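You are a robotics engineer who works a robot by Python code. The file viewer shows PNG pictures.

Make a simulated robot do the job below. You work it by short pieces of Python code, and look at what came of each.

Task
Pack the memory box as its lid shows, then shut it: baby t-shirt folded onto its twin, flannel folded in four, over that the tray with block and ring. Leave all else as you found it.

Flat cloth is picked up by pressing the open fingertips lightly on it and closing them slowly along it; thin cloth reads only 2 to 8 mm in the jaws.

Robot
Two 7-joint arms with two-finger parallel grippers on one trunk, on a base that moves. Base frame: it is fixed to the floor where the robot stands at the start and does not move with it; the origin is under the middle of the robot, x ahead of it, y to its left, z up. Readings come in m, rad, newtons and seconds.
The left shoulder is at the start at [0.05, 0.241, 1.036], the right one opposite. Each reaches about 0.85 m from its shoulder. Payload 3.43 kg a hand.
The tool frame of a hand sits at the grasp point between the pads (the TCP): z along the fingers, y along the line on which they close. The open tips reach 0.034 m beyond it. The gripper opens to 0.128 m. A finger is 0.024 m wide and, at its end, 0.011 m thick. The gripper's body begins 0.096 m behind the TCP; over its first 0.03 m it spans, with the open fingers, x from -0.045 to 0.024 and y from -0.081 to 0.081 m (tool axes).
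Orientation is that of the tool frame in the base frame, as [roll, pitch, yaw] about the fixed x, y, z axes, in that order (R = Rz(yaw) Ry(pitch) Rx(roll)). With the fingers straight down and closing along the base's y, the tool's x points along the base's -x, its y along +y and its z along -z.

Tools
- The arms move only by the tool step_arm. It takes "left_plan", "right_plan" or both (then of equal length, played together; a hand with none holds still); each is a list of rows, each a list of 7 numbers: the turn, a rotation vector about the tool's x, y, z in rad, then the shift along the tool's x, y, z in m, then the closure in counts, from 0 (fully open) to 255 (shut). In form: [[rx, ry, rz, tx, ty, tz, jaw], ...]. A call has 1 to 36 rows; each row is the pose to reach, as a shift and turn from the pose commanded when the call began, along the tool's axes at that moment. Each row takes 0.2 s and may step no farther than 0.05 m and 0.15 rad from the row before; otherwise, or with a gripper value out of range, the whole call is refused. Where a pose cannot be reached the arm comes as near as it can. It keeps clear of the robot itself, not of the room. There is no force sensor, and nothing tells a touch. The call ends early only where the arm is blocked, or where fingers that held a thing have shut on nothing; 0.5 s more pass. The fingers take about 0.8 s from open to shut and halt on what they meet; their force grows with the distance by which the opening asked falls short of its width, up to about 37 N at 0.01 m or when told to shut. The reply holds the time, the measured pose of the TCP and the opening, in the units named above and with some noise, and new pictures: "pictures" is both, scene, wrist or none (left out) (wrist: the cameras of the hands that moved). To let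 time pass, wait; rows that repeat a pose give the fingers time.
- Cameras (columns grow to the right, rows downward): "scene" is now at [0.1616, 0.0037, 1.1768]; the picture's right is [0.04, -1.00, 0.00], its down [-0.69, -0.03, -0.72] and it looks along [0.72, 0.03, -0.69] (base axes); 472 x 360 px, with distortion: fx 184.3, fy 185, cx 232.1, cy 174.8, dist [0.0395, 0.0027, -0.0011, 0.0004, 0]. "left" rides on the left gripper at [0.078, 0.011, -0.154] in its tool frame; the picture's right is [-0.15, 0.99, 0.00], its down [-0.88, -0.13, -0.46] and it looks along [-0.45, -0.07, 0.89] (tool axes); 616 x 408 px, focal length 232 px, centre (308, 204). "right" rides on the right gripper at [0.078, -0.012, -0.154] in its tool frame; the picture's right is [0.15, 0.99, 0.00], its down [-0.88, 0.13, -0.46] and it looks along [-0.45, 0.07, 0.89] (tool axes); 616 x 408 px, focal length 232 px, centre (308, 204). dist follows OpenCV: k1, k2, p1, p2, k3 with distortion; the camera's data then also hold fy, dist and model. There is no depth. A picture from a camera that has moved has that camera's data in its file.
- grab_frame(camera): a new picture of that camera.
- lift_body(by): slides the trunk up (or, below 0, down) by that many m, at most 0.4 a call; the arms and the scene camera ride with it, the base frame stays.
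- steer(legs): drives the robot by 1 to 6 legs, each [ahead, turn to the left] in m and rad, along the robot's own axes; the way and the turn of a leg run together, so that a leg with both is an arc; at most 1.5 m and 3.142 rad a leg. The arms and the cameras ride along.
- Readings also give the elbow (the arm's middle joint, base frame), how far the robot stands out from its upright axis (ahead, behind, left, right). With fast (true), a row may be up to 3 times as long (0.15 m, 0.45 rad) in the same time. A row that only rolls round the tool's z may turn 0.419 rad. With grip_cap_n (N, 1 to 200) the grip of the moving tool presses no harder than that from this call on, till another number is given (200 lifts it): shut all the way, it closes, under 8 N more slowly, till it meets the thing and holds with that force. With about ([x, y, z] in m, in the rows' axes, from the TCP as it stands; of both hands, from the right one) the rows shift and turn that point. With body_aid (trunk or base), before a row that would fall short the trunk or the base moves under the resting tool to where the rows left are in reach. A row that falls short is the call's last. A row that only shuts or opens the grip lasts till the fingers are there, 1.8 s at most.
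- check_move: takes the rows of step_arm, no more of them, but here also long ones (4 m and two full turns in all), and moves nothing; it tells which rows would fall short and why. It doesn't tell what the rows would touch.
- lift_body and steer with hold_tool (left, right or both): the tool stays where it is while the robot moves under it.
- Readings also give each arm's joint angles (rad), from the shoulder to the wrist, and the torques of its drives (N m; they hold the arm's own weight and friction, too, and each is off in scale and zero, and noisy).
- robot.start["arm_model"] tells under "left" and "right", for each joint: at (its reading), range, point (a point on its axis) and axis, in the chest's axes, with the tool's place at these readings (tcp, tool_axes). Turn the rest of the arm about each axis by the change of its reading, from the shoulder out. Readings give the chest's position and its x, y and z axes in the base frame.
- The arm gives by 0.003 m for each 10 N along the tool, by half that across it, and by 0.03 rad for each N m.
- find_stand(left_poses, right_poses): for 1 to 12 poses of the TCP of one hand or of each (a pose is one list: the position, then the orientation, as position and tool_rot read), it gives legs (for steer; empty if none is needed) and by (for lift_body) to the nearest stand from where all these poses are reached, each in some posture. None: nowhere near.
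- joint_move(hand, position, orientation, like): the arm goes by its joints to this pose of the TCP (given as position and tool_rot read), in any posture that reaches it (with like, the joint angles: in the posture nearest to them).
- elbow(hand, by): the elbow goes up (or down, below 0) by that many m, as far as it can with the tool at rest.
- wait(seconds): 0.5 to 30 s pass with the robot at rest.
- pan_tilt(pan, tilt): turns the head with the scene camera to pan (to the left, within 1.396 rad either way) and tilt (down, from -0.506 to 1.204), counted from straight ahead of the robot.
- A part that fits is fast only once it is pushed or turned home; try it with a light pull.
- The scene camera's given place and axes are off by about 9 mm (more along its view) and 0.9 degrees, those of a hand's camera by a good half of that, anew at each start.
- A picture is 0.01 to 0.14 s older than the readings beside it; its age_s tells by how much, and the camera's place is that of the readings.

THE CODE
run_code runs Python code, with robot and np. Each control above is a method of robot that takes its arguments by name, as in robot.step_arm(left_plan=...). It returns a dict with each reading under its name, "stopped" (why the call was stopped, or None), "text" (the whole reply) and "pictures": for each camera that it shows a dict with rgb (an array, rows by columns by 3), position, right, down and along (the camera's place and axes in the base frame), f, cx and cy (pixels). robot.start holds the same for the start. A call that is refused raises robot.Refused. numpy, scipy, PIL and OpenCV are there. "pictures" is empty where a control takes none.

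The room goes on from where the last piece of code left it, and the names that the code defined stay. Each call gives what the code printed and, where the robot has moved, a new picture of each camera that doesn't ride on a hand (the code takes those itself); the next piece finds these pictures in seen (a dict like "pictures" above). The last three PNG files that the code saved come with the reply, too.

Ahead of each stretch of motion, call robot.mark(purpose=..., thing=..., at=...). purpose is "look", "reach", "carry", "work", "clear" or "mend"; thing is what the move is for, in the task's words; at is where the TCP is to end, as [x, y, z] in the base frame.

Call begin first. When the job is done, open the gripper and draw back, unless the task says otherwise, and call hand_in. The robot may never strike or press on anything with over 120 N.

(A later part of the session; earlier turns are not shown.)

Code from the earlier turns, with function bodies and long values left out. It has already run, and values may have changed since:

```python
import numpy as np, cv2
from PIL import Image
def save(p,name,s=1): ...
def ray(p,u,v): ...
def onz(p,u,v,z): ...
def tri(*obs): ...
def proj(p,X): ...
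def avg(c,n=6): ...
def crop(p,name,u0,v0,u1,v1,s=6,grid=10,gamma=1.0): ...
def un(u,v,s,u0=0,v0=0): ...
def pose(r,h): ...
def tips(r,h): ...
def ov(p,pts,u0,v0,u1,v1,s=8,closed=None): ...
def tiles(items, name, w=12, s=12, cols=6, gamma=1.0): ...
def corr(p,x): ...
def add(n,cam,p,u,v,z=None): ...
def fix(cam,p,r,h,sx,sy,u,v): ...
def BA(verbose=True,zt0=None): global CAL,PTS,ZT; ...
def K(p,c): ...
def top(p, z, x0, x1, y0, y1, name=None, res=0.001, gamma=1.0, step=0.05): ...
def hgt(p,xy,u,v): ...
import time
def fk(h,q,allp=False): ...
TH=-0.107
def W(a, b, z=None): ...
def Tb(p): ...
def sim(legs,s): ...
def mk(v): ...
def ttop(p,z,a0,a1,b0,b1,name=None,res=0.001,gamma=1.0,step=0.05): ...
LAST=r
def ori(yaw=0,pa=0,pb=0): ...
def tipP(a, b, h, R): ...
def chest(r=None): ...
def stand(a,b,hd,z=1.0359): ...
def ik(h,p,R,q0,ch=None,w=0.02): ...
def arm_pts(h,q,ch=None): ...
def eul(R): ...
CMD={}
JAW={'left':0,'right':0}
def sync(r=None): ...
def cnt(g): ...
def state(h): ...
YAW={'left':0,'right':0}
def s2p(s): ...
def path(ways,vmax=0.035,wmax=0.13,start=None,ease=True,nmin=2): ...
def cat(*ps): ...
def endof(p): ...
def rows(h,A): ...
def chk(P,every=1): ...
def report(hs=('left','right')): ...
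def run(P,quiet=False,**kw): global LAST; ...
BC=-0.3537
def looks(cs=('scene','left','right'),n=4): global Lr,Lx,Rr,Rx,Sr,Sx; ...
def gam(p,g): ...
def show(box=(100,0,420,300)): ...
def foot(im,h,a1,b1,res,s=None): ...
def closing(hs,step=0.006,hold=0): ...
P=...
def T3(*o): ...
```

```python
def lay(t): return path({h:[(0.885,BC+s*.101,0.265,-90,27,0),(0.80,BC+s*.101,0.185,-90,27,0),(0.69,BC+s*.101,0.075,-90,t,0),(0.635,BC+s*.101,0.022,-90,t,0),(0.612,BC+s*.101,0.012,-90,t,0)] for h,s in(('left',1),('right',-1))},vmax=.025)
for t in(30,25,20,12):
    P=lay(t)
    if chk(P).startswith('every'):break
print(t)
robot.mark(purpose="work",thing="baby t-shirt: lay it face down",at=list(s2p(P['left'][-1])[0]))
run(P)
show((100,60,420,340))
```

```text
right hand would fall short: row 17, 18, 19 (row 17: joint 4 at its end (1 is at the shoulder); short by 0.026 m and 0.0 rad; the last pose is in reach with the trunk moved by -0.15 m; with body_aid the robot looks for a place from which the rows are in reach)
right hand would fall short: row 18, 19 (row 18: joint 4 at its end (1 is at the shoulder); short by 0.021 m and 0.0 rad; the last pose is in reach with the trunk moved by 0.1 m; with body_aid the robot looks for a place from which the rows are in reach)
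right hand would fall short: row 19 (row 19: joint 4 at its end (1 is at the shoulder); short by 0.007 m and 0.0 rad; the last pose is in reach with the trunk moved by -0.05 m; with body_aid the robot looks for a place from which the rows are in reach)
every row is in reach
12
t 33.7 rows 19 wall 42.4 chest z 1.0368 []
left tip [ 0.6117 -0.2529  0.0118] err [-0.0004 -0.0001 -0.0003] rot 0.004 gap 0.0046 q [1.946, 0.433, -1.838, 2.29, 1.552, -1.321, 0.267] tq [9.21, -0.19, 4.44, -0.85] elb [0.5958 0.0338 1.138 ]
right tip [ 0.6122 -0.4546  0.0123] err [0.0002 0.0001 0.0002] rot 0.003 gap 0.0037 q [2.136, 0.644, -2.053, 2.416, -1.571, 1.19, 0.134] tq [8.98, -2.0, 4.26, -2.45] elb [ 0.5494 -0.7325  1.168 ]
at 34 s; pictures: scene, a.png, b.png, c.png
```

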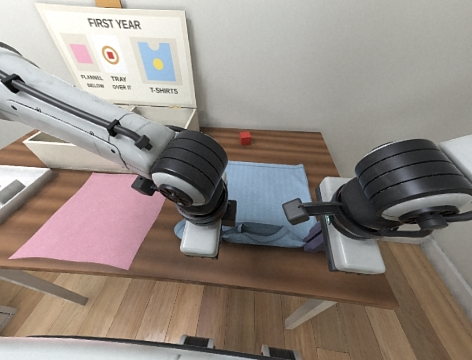

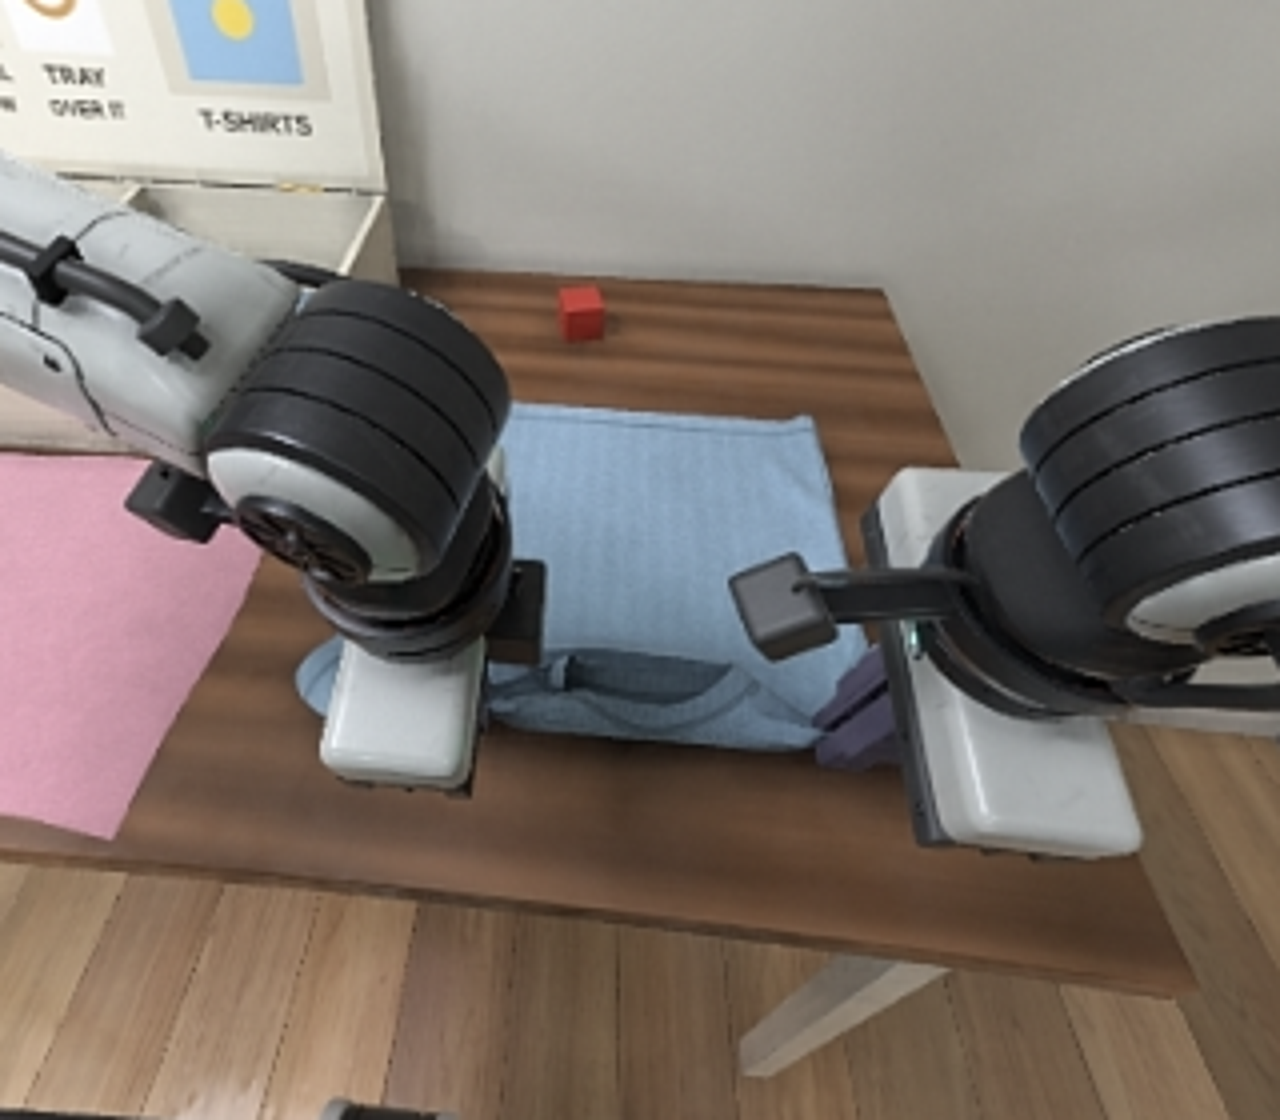

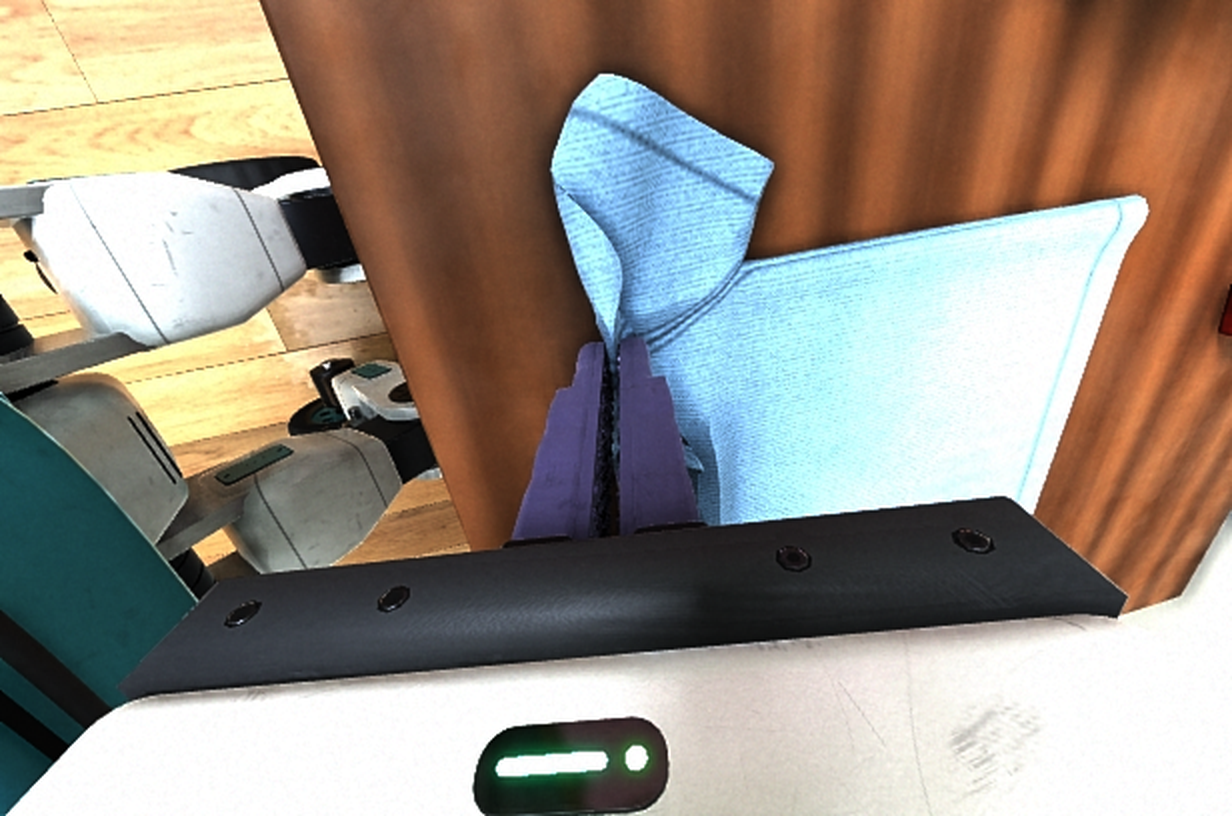

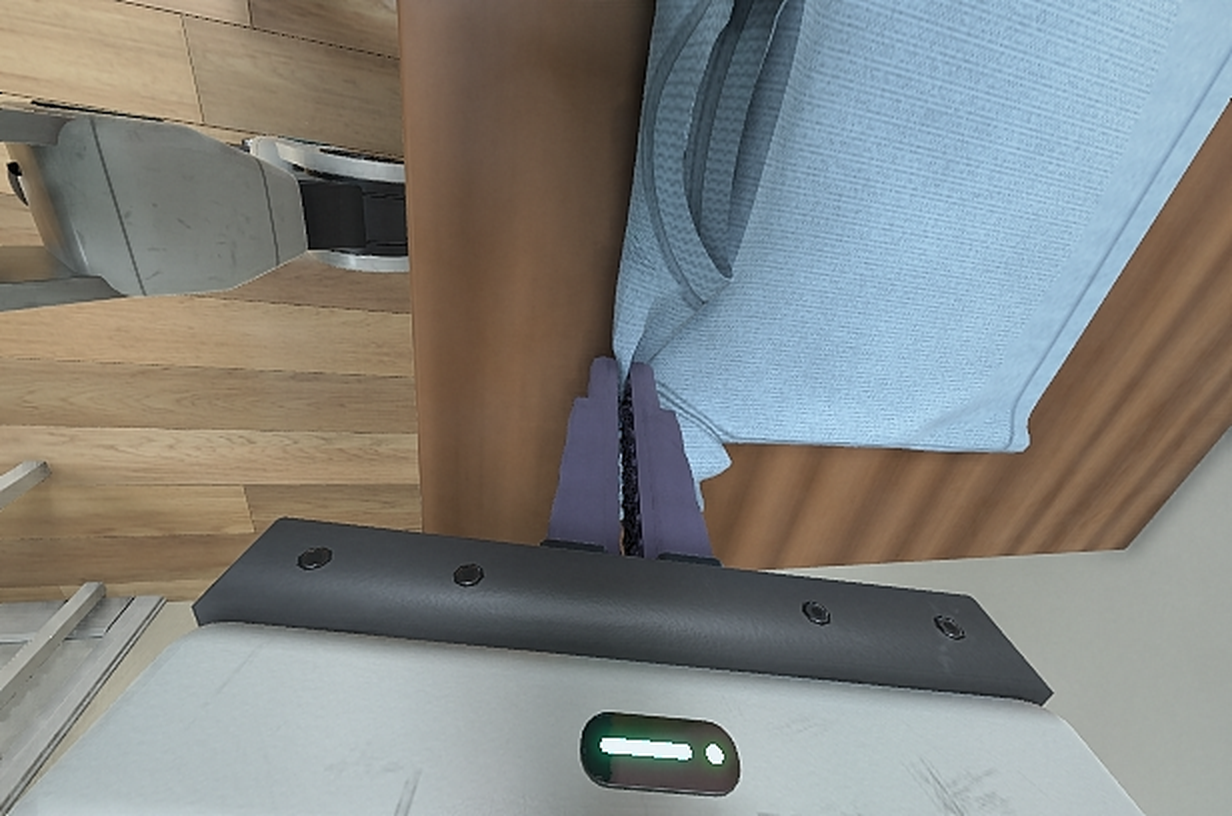

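```python
robot.mark(purpose="clear",thing="baby t-shirt",at=list(CMD['left'][0]))
P={h:np.array([[0.611,BC+s*.101,0.013,-90,11,0,0.03],[0.608,BC+s*.101,0.014,-90,9,0,0.055]]) for h,s in(('left',1),('right',-1))}
chk(P);run(P)
time.sleep(0.5)
show((100,60,420,340))
```

```text
every row is in reach
t 34.8 rows 2 wall 9.7 chest z 1.0368 []
left tip [ 0.6075 -0.2532  0.0141] err [-0.0004 -0.0003  0.0001] rot 0.004 gap 0.0552 q [1.937, 0.443, -1.819, 2.257, 1.62, -1.326, 0.209] tq [9.92, -0.02, 5.1, -1.23] elb [0.5955 0.0368 1.135 ]
right tip [ 0.6075 -0.4542  0.0136] err [-0.0005  0.0004 -0.0004] rot 0.003 gap 0.0547 q [2.129, 0.656, -2.039, 2.384, -1.499, 1.196, 0.073] tq [9.78, -1.2, 4.49, -2.31] elb [ 0.5487 -0.7356  1.165 ]
at 35 s; pictures: scene, a.png, b.png, c.png
```

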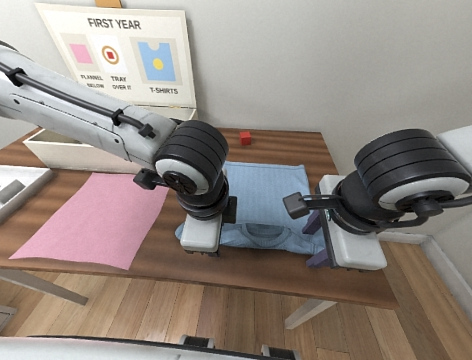

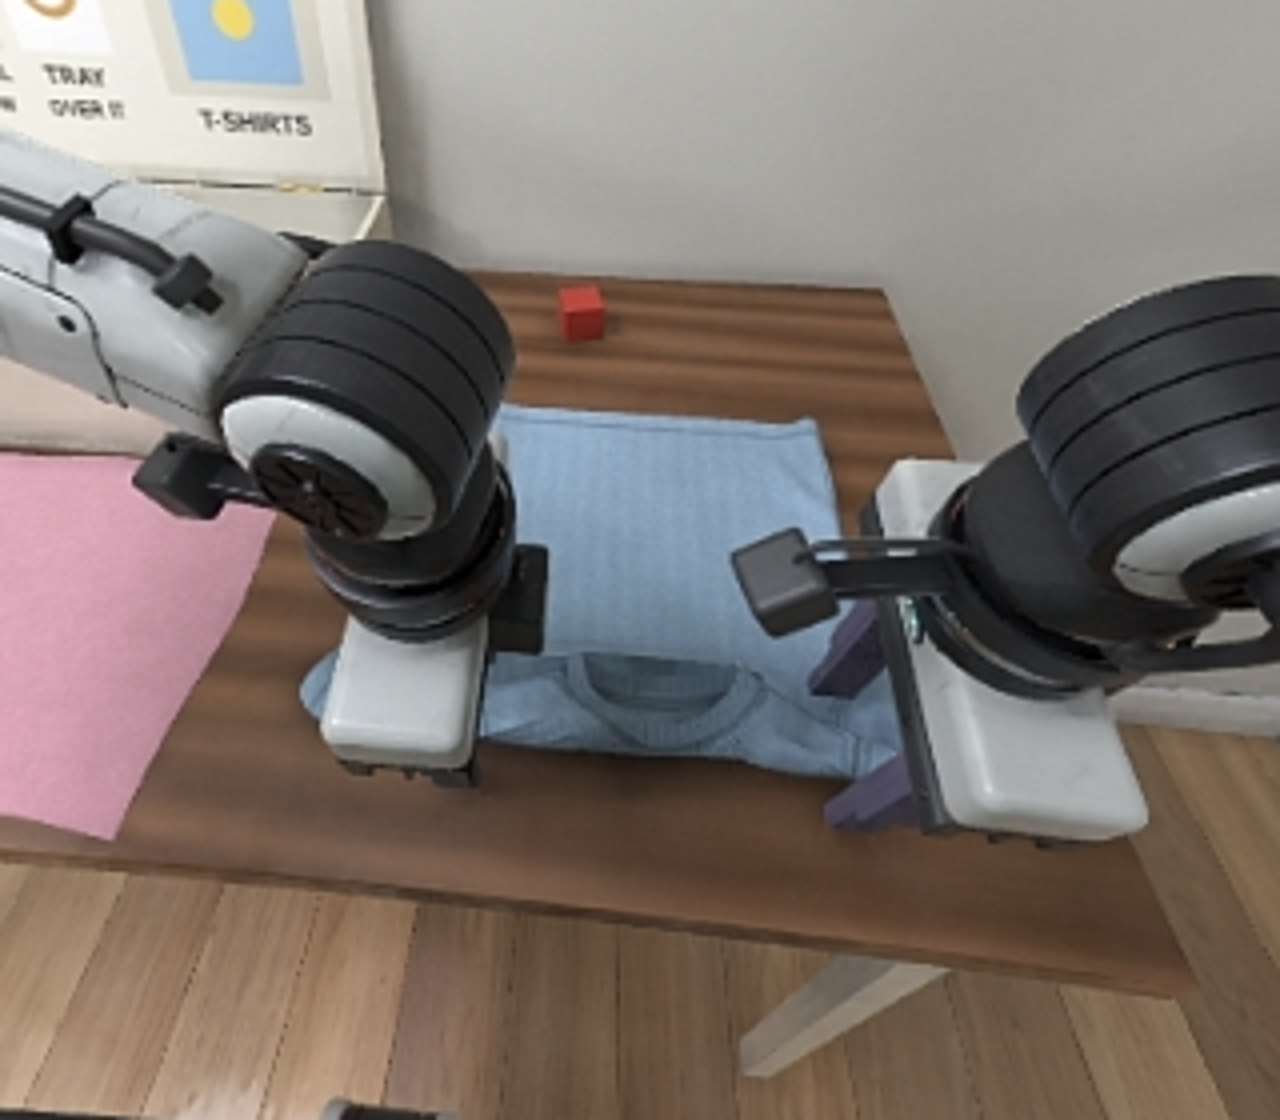

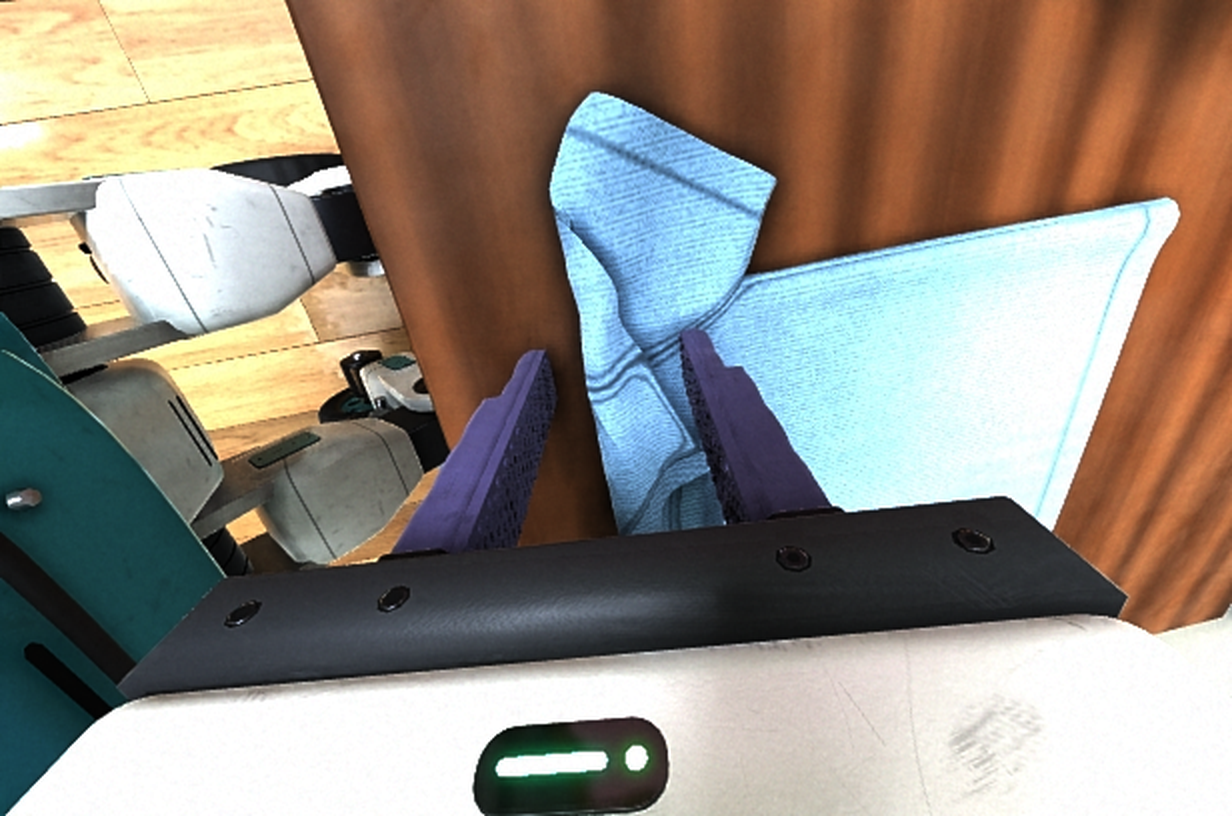

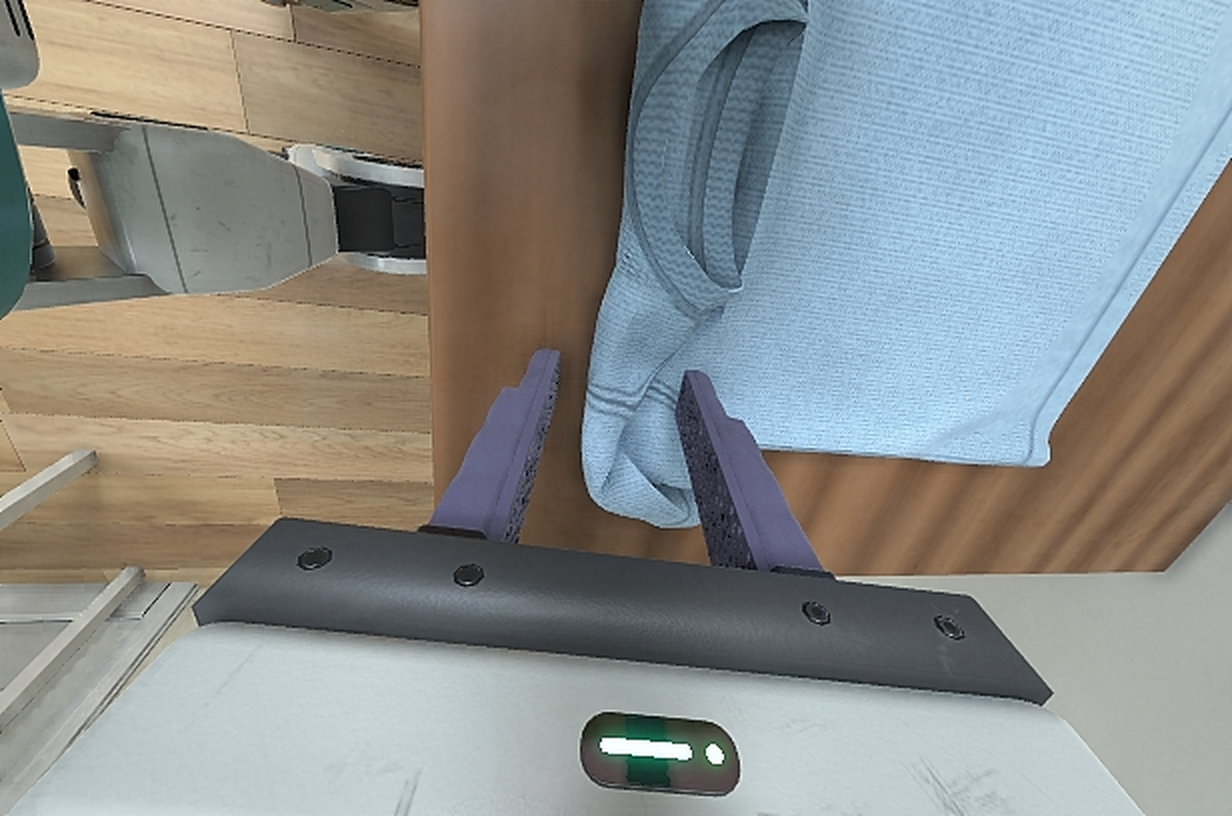

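```python
def fs(af,hf,pa,b,g=0.055):
    t=np.radians(pa);return (af-g/2*np.cos(t),b,hf-g/2*np.sin(t),-90,pa,0,g)
P=path({h:[fs(0.635,0.008,0,BC+s*.095),fs(0.615,0.008,-4,BC+s*.086),fs(0.59,0.009,-8,BC+s*.084),fs(0.555,0.010,-14,BC+s*.084),fs(0.54,0.025,-15,BC+s*.09)] for h,s in(('left',1),('right',-1))},vmax=.012,wmax=.06)
robot.mark(purpose="work",thing="baby t-shirt: brush the collar flat",at=list(s2p(P['left'][-1])[0]))
if chk(P).startswith('every'): run(P)
time.sleep(0.4)
show((100,60,420,340))
```

```text
every row is in reach
t 38.1 rows 14 wall 19.9 chest z 1.0362 []
left tip [ 0.5137 -0.264   0.0318] err [ 0.0001 -0.0002 -0.0003] rot 0.005 gap 0.0552 q [1.862, 0.431, -1.716, 2.176, 2.039, -1.374, 0.086] tq [10.02, 0.5, 5.24, -1.55] elb [0.6029 0.0336 1.117 ]
right tip [ 0.5137 -0.4435  0.0316] err [ 0.0002  0.0003 -0.0005] rot 0.003 gap 0.0547 q [2.08, 0.635, -1.951, 2.302, -1.028, 1.281, -0.103] tq [9.3, -1.67, 4.7, -2.83] elb [ 0.5571 -0.7297  1.157 ]
at 38 s; pictures: scene, a.png, b.png, c.png
```

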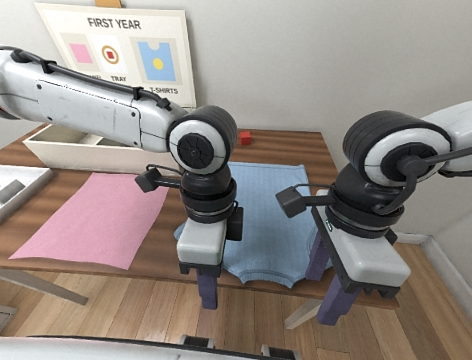

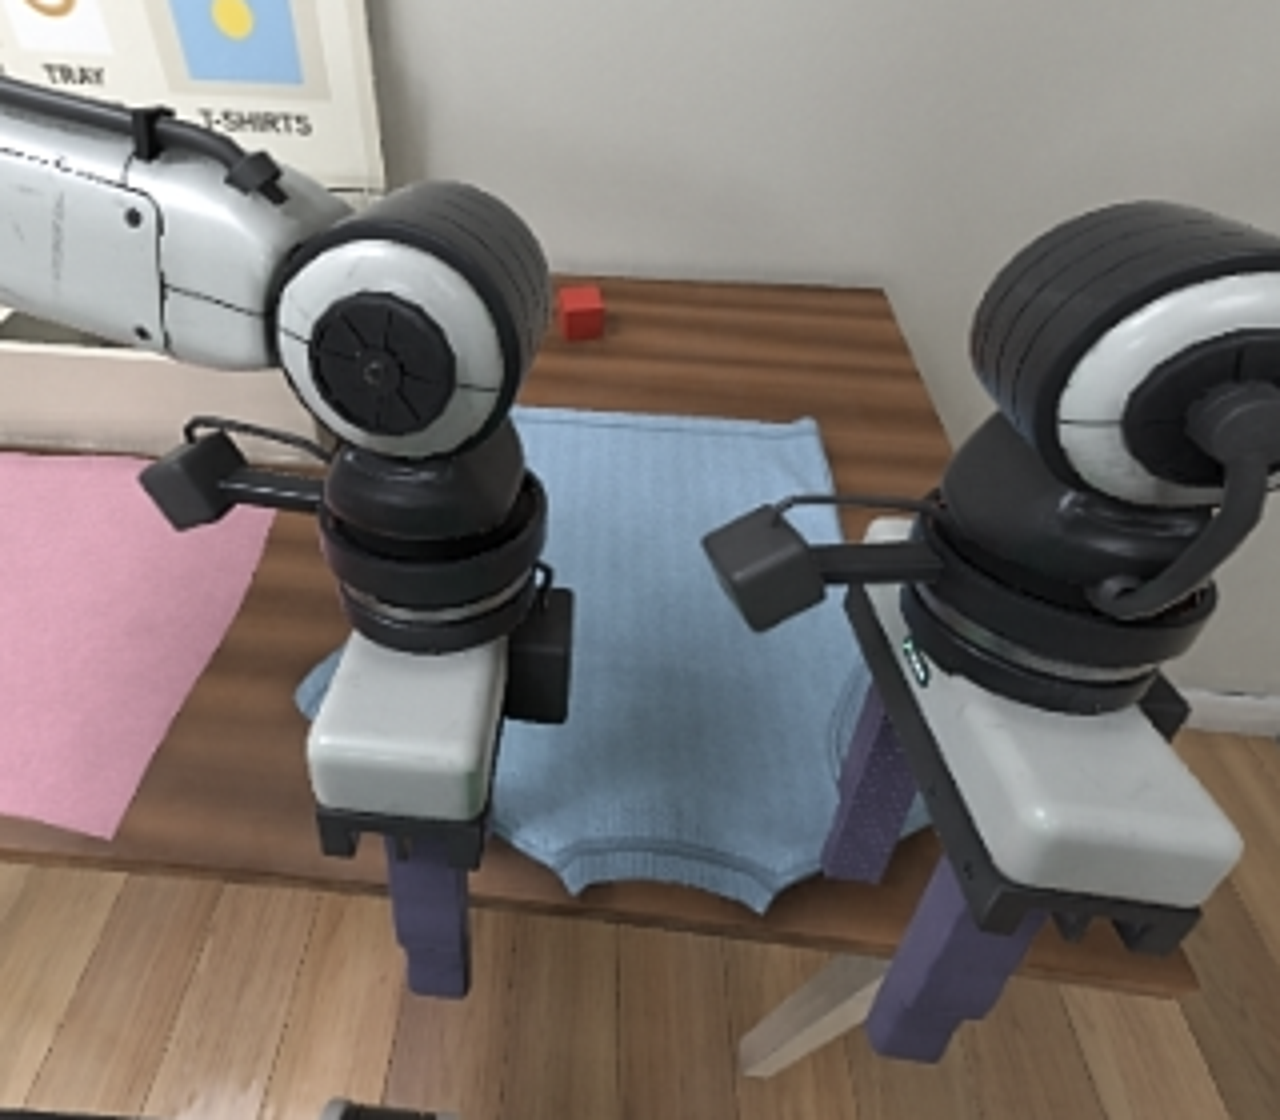

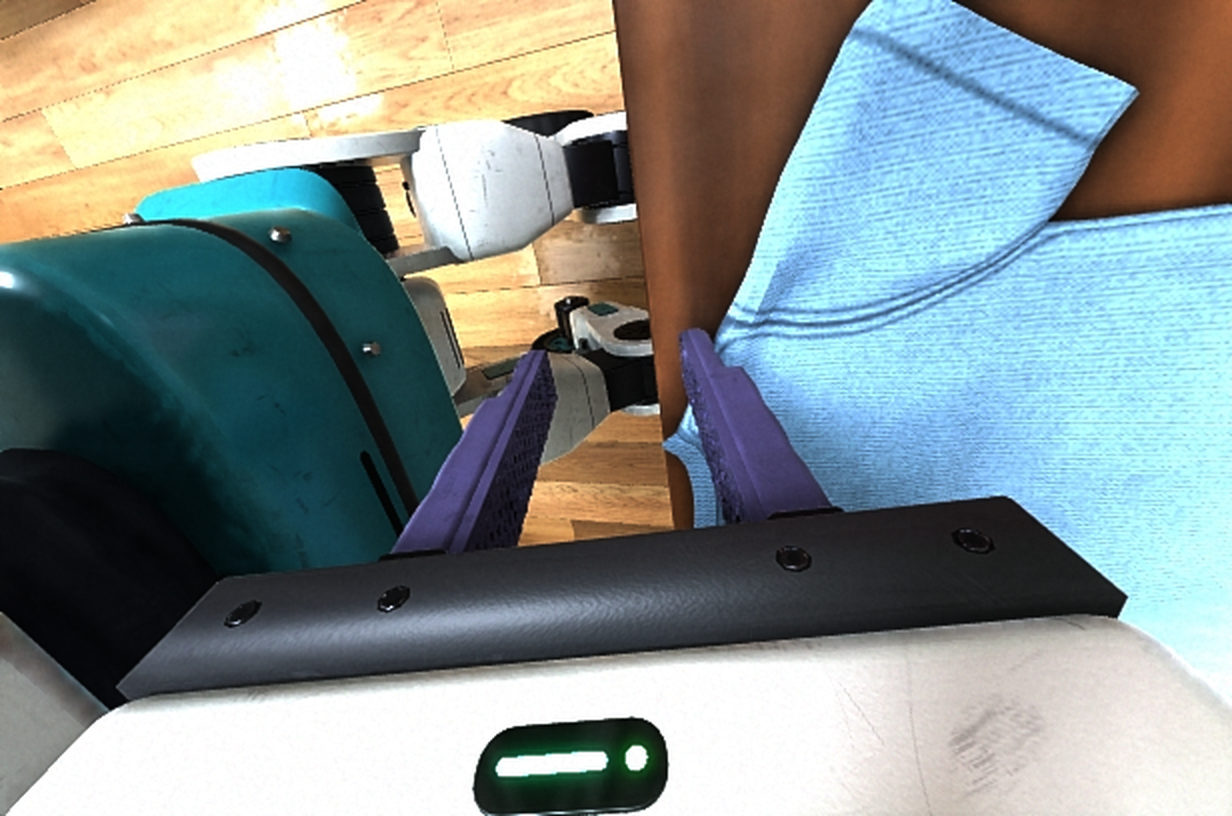

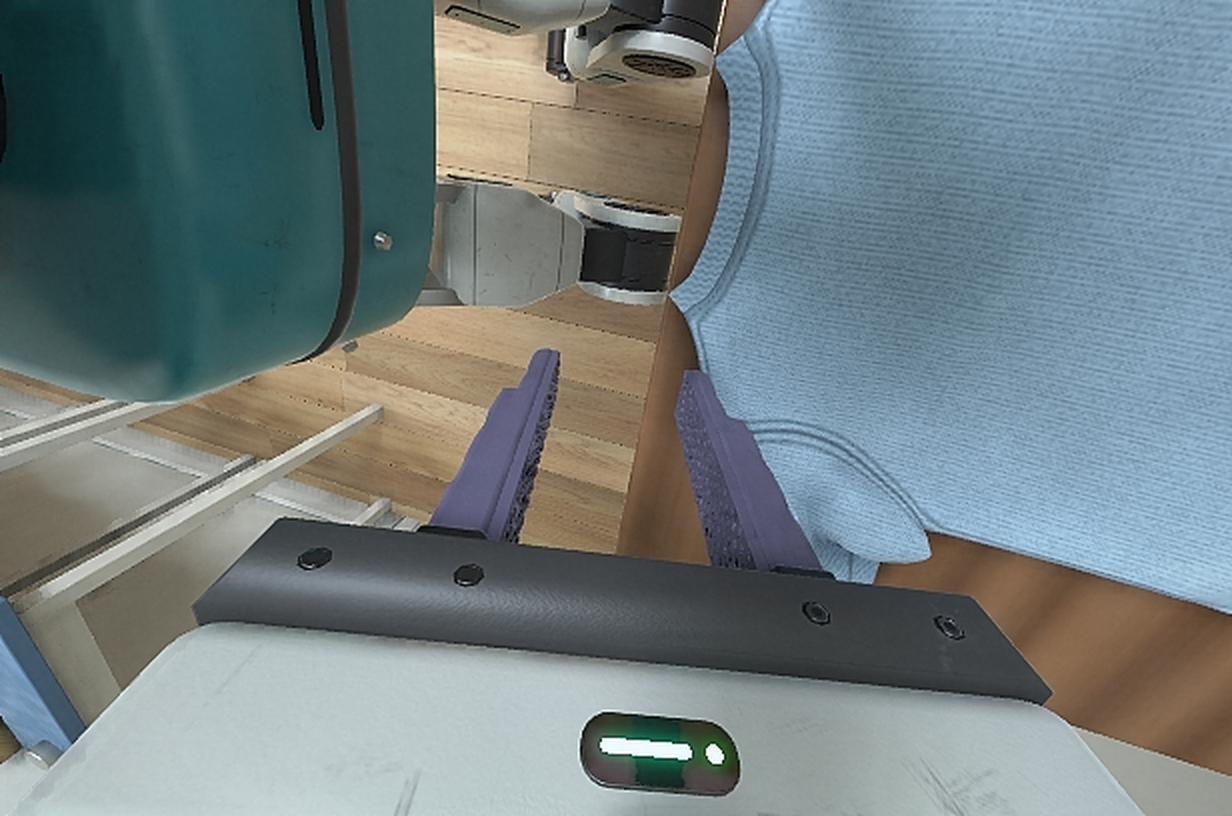

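```python
looks()
a=ttop(Sx,ZT+.004,0.48,0.98,-0.62,-0.08,None,0.0008)
b=ttop(Lx,ZT+.004,0.48,0.98,-0.62,-0.08,None,0.0008,2)
c=ttop(Rx,ZT+.004,0.48,0.98,-0.62,-0.08,None,0.0008)
Image.fromarray(np.hstack([b,c])).save('a.png');Image.fromarray(a).save('b.png')
for z in(0.70,0.75,0.78,0.85):print(z,Tb(onz(Rx,218,60,z)),Tb(onz(Rx,175,70,z)),Tb(onz(Rx,205,150,z)))
print(Tb(LAST['chest position']))
```

```text
0.7 [ 0.3492 -0.3486  0.7   ] [ 0.2849 -0.3682  0.7   ] [ 0.325  -0.4675  0.7   ]
0.75 [ 0.3823 -0.3509  0.75  ] [ 0.3287 -0.3672  0.75  ] [ 0.3621 -0.4499  0.75  ]
0.78 [ 0.4021 -0.3522  0.78  ] [ 0.355  -0.3666  0.78  ] [ 0.3844 -0.4393  0.78  ]
0.85 [ 0.4484 -0.3554  0.85  ] [ 0.4163 -0.3651  0.85  ] [ 0.4363 -0.4147  0.85  ]
[ 0.2754 -0.3204  1.0362]
at 38 s; pictures: a.png, b.png
```

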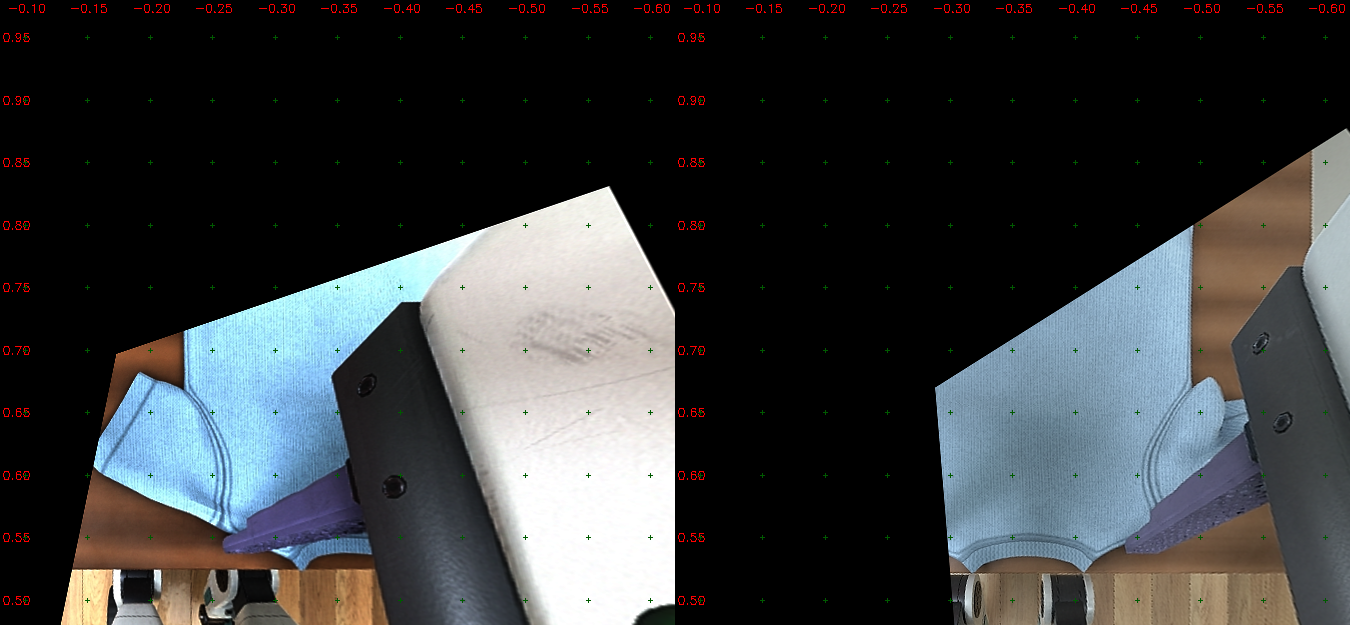

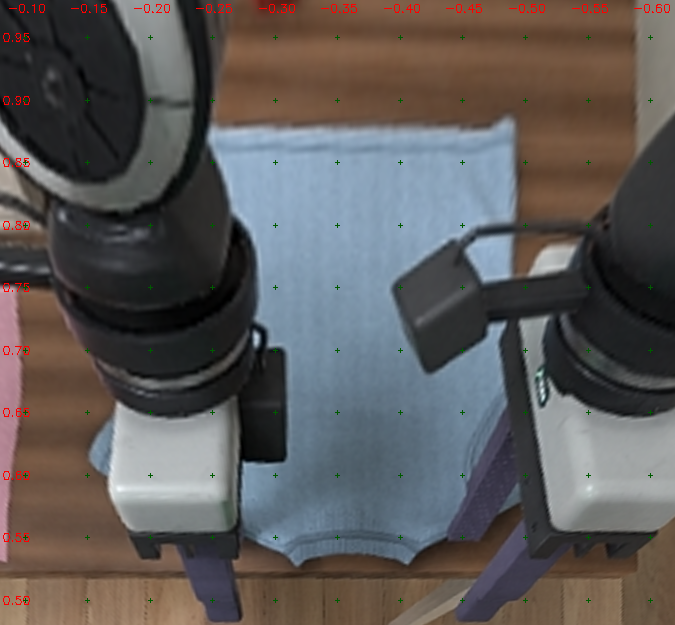

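```python
def drive(legs,**kw):
    global LAST
    c0,A0=chest();r=robot.steer(legs=legs,**kw);LAST=r
    print(r['stopped'],'base',Tb(r['chest position']),'hd',r['robot x, y, heading'][2]-TH,'t',r['time_s'])
    sync()
    for h in CMD: YAW[h]=state(h)[3]
    return r
robot.mark(purpose="reach",thing="baby t-shirt (right side)",at=list(W(0.635,-0.54,ZT+.034)))
drive([[0.06,-0.1]])
print(state('left'),state('right'))
BC=-0.362
Pa=path({'left':[(0.72,-0.34,0.07,-45,0,0,.04),(0.853,-0.468,0.025,0,0,0,.034)],'right':[(0.60,-0.50,0.07,-45,-8,0,.045),(0.63,-0.535,0.05,0,0,0,.04)]},vmax=.04,wmax=.14)
chk(Pa)
```

```text
None base [ 0.3363 -0.323   1.0362] hd -0.09999999999999999 t 39.3
[  0.5789  -0.2911   0.0316 -95.9122 -14.8123   1.3591] [  0.5605  -0.4697   0.0319 -95.6756 -14.8121   1.3556]
every row is in reach
at 39 s; pictures: scene
```

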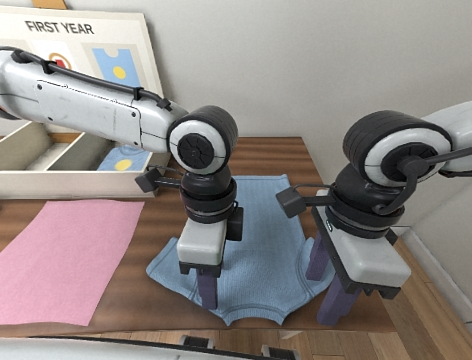

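```python
def handsph(h,g):
    S=[]
    for z in np.arange(0.028,-0.1,-0.012):
        t=0.0055 if z>0.012 else 0.009
        for s in(-1,1):
            for x in(-.005,.005):S.append([x,s*(g/2+t),z,max(t,.007)])
    for z in(-.112,-.138):
        for y in np.linspace(-.063,.063,7):
            for x in(-.007,.007):S.append([x,y,z,.02])
    S+=[[-.03,y,z,.018] for y in(-.015,.015) for z in(-.112,-.138)]
    S+=[[0,0,-.17,.042],[0,0,-.2,.04],[0,0,-.236,.056],[.055,0,-.17,.012],[.085,.011 if h=='left' else -.012,-.165,.025]]
    return np.array(S)
def body(h,s,q,ch=None):
    p,R=s2p(s);q,e=ik(h,p,R,q,ch);S=handsph(h,s[6]);X=np.c_[Tb(S[:,:3]@R.T+p),S[:,3]]
    J=arm_pts(h,q,ch)[0]
    A=[np.r_[J[1]+(J[2]-J[1])*t,.046] for t in np.linspace(0,1,8)]+[np.r_[J[0]+(J[1]-J[0])*t,.055] for t in np.linspace(0.2,1,6)]
    return np.vstack([X,A]),q,e
def sbox(X,lo,hi):
    d=np.maximum(np.array(lo)-X[:,:3],X[:,:3]-np.array(hi));return np.linalg.norm(np.maximum(d,0),axis=1)+np.minimum(d.max(1),0)-X[:,3]
LID={'ang':100,'hinge':np.array([1.05,ZT+.097]),'len':.25}
def envd(X):
    z0,z1=ZT,ZT+.096
    d=[sbox(X,(.80,-.114,z0),(.806,.309,z1)),sbox(X,(1.044,-.114,z0),(1.05,.309,z1))]+[sbox(X,(.80,b,z0),(1.05,b+.006,z1)) for b in(-.114,.107,.303)]
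    t=np.radians(LID['ang']);u=np.array([-np.cos(t),np.sin(t)]);n=np.array([np.sin(t),np.cos(t)]);Y=X[:,[0,2]]-LID['hinge']
    l=sbox(np.c_[Y@u,X[:,1],Y@n,X[:,3]],(0,-.114,0),(LID['len'],.309,.007))
    return np.min(d),l.min(),(1.10-X[:,0]-X[:,3]).min()
def clr(P,ch=None,every=1,q0=None):
    Q=q0 or {h:np.array(LAST[h+'_joint angles']) for h in CMD};n=len(next(iter(P.values())));out=[]
    for i in sorted(set(list(range(0,n,every))+[n-1])):
        B={};E=0
        for h in CMD:
            s=P[h][i] if h in P else np.r_[state(h),LAST[h+'_finger_gap']]
            B[h],Q[h],e=body(h,s,Q[h],ch);E=max(E,e)
        L,R=B['left'],B['right'];d=(np.linalg.norm(L[:,None,:3]-R[None,:,:3],axis=2)-L[:,None,3]-R[None,:,3]).min()
        out.append([i,d,*envd(np.vstack([L,R])),E])
    o=np.array(out)
    print('min arm-arm %.3f@%d box %.3f@%d lid %.3f@%d wall %.3f@%d ikerr %.4f@%d'%(*[x for k in(1,2,3,4) for x in(o[:,k].min(),o[o[:,k].argmin(),0])],o[:,5].max(),o[o[:,5].argmax(),0]));return o
print(clr(Pa)[:,1])
Pa=path({'left':[(0.75,-0.33,0.07,-50,0,0,.04),(0.853,-0.468,0.025,0,0,0,.034)],'right':[(0.59,-0.52,0.06,-55,-8,0,.045),(0.63,-0.535,0.05,0,0,0,.04)]},vmax=.04,wmax=.14)
o=clr(Pa);print(o[:,1])
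if o[:,1].min()>.02 and chk(Pa).startswith('every'):
    run(Pa);show((120,100,440,360))
```

```text
min arm-arm 0.023@7 box 0.194@3 lid 0.314@9 wall 0.191@13 ikerr 0.0002@13
[0.0277 0.0319 0.039  0.036  0.0413 0.0521 0.0301 0.0228 0.0273 0.0467 0.0701 0.0667 0.0774 0.082 ]
min arm-arm 0.030@0 box 0.183@3 lid 0.287@8 wall 0.191@14 ikerr 0.0002@13
[0.0302 0.0422 0.0518 0.0603 0.0759 0.0821 0.0723 0.072  0.0744 0.0814 0.0978 0.0935 0.0848 0.0846 0.082 ]
every row is in reach
t 42.9 rows 15 wall 2.4 chest z 1.0355 []
left tip [ 0.853  -0.4678  0.0248] err [ 0.      0.0002 -0.0002] rot 0.002 gap 0.0343 q [1.792, -0.276, -1.911, 0.724, 2.014, -1.475, 1.04] tq [14.09, 1.5, 3.65, -2.87] elb [ 0.6862 -0.218   1.093 ]
right tip [ 0.6297 -0.5352  0.0499] err [-0.0003 -0.0001 -0.0001] rot 0.003 gap 0.0407 q [1.993, 0.906, -1.773, 2.334, -1.293, 1.494, -1.847] tq [9.58, -1.9, 4.72, -2.38] elb [ 0.5293 -0.8171  1.117 ]
at 43 s; pictures: scene, a.png, b.png, c.png
```

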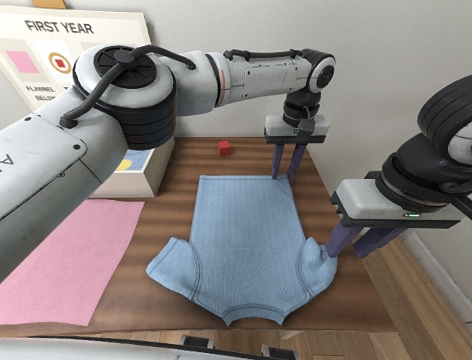

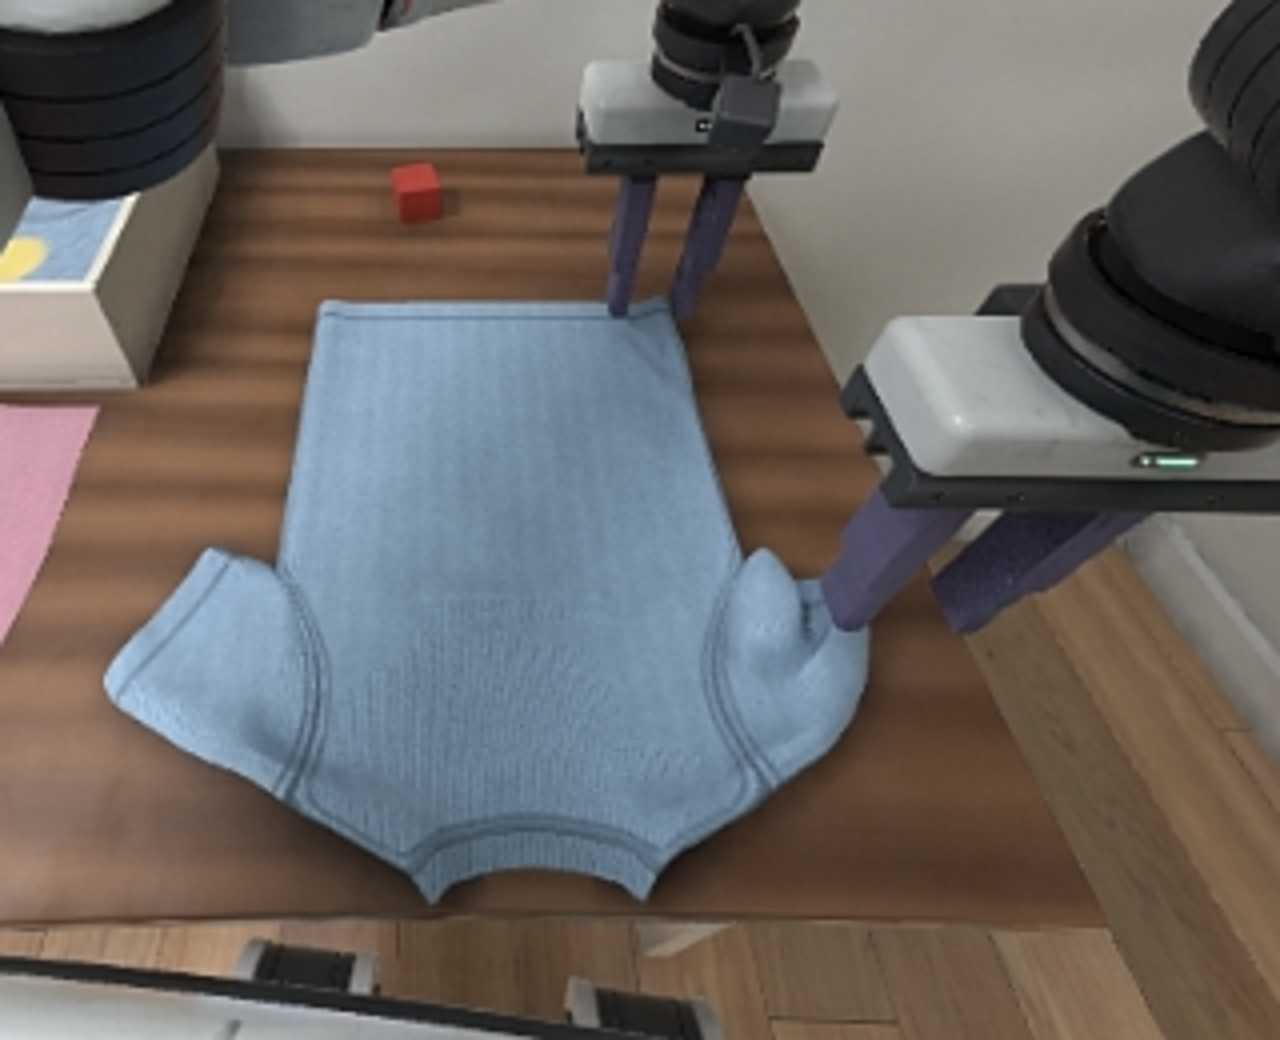

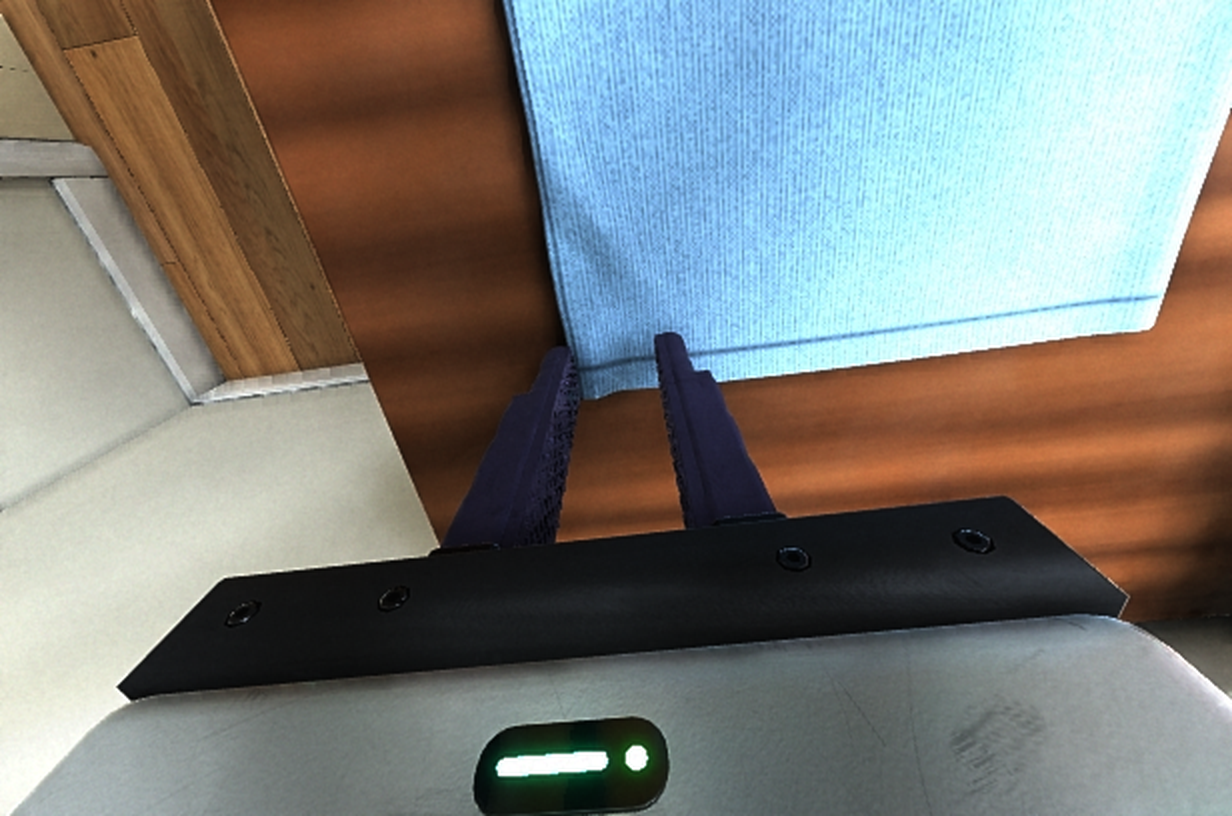

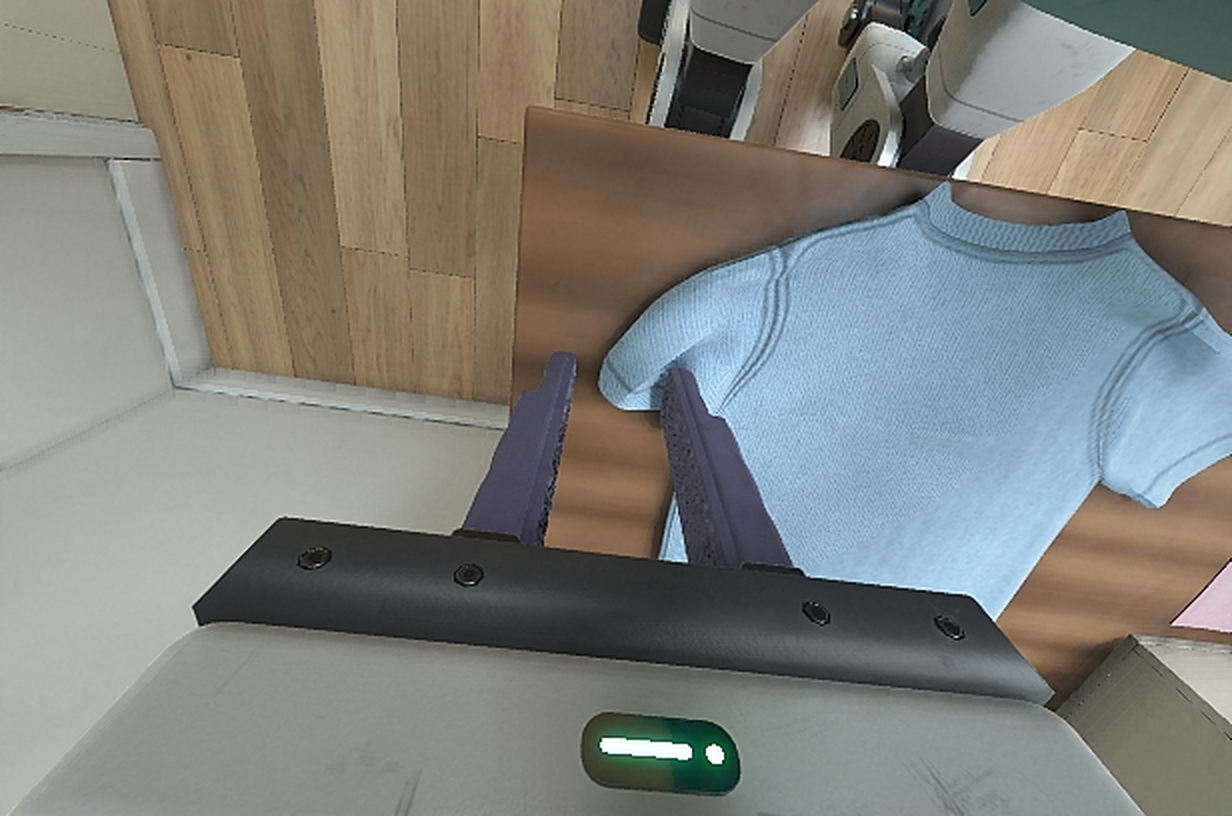

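```python
looks(n=8)
a=ttop(Sx,ZT+.005,0.50,0.92,-0.60,-0.12,None,0.0007)
b=ttop(Lx,ZT+.004,0.70,0.92,-0.55,-0.2,None,0.0005,2);foot(b,'left',.92,-.2,.0005)
c=ttop(Rx,ZT+.006,0.50,0.72,-0.60,-0.40,None,0.0003,step=.02);foot(c,'right',.72,-.40,.0003)
d=ttop(Sx,ZT+.006,0.50,0.72,-0.60,-0.40,None,0.0003,step=.02)
Image.fromarray(np.hstack([c,d])).save('a.png');Image.fromarray(b).save('b.png');Image.fromarray(a).save('c.png')
```

```text
at 43 s; pictures: a.png, b.png, c.png
```

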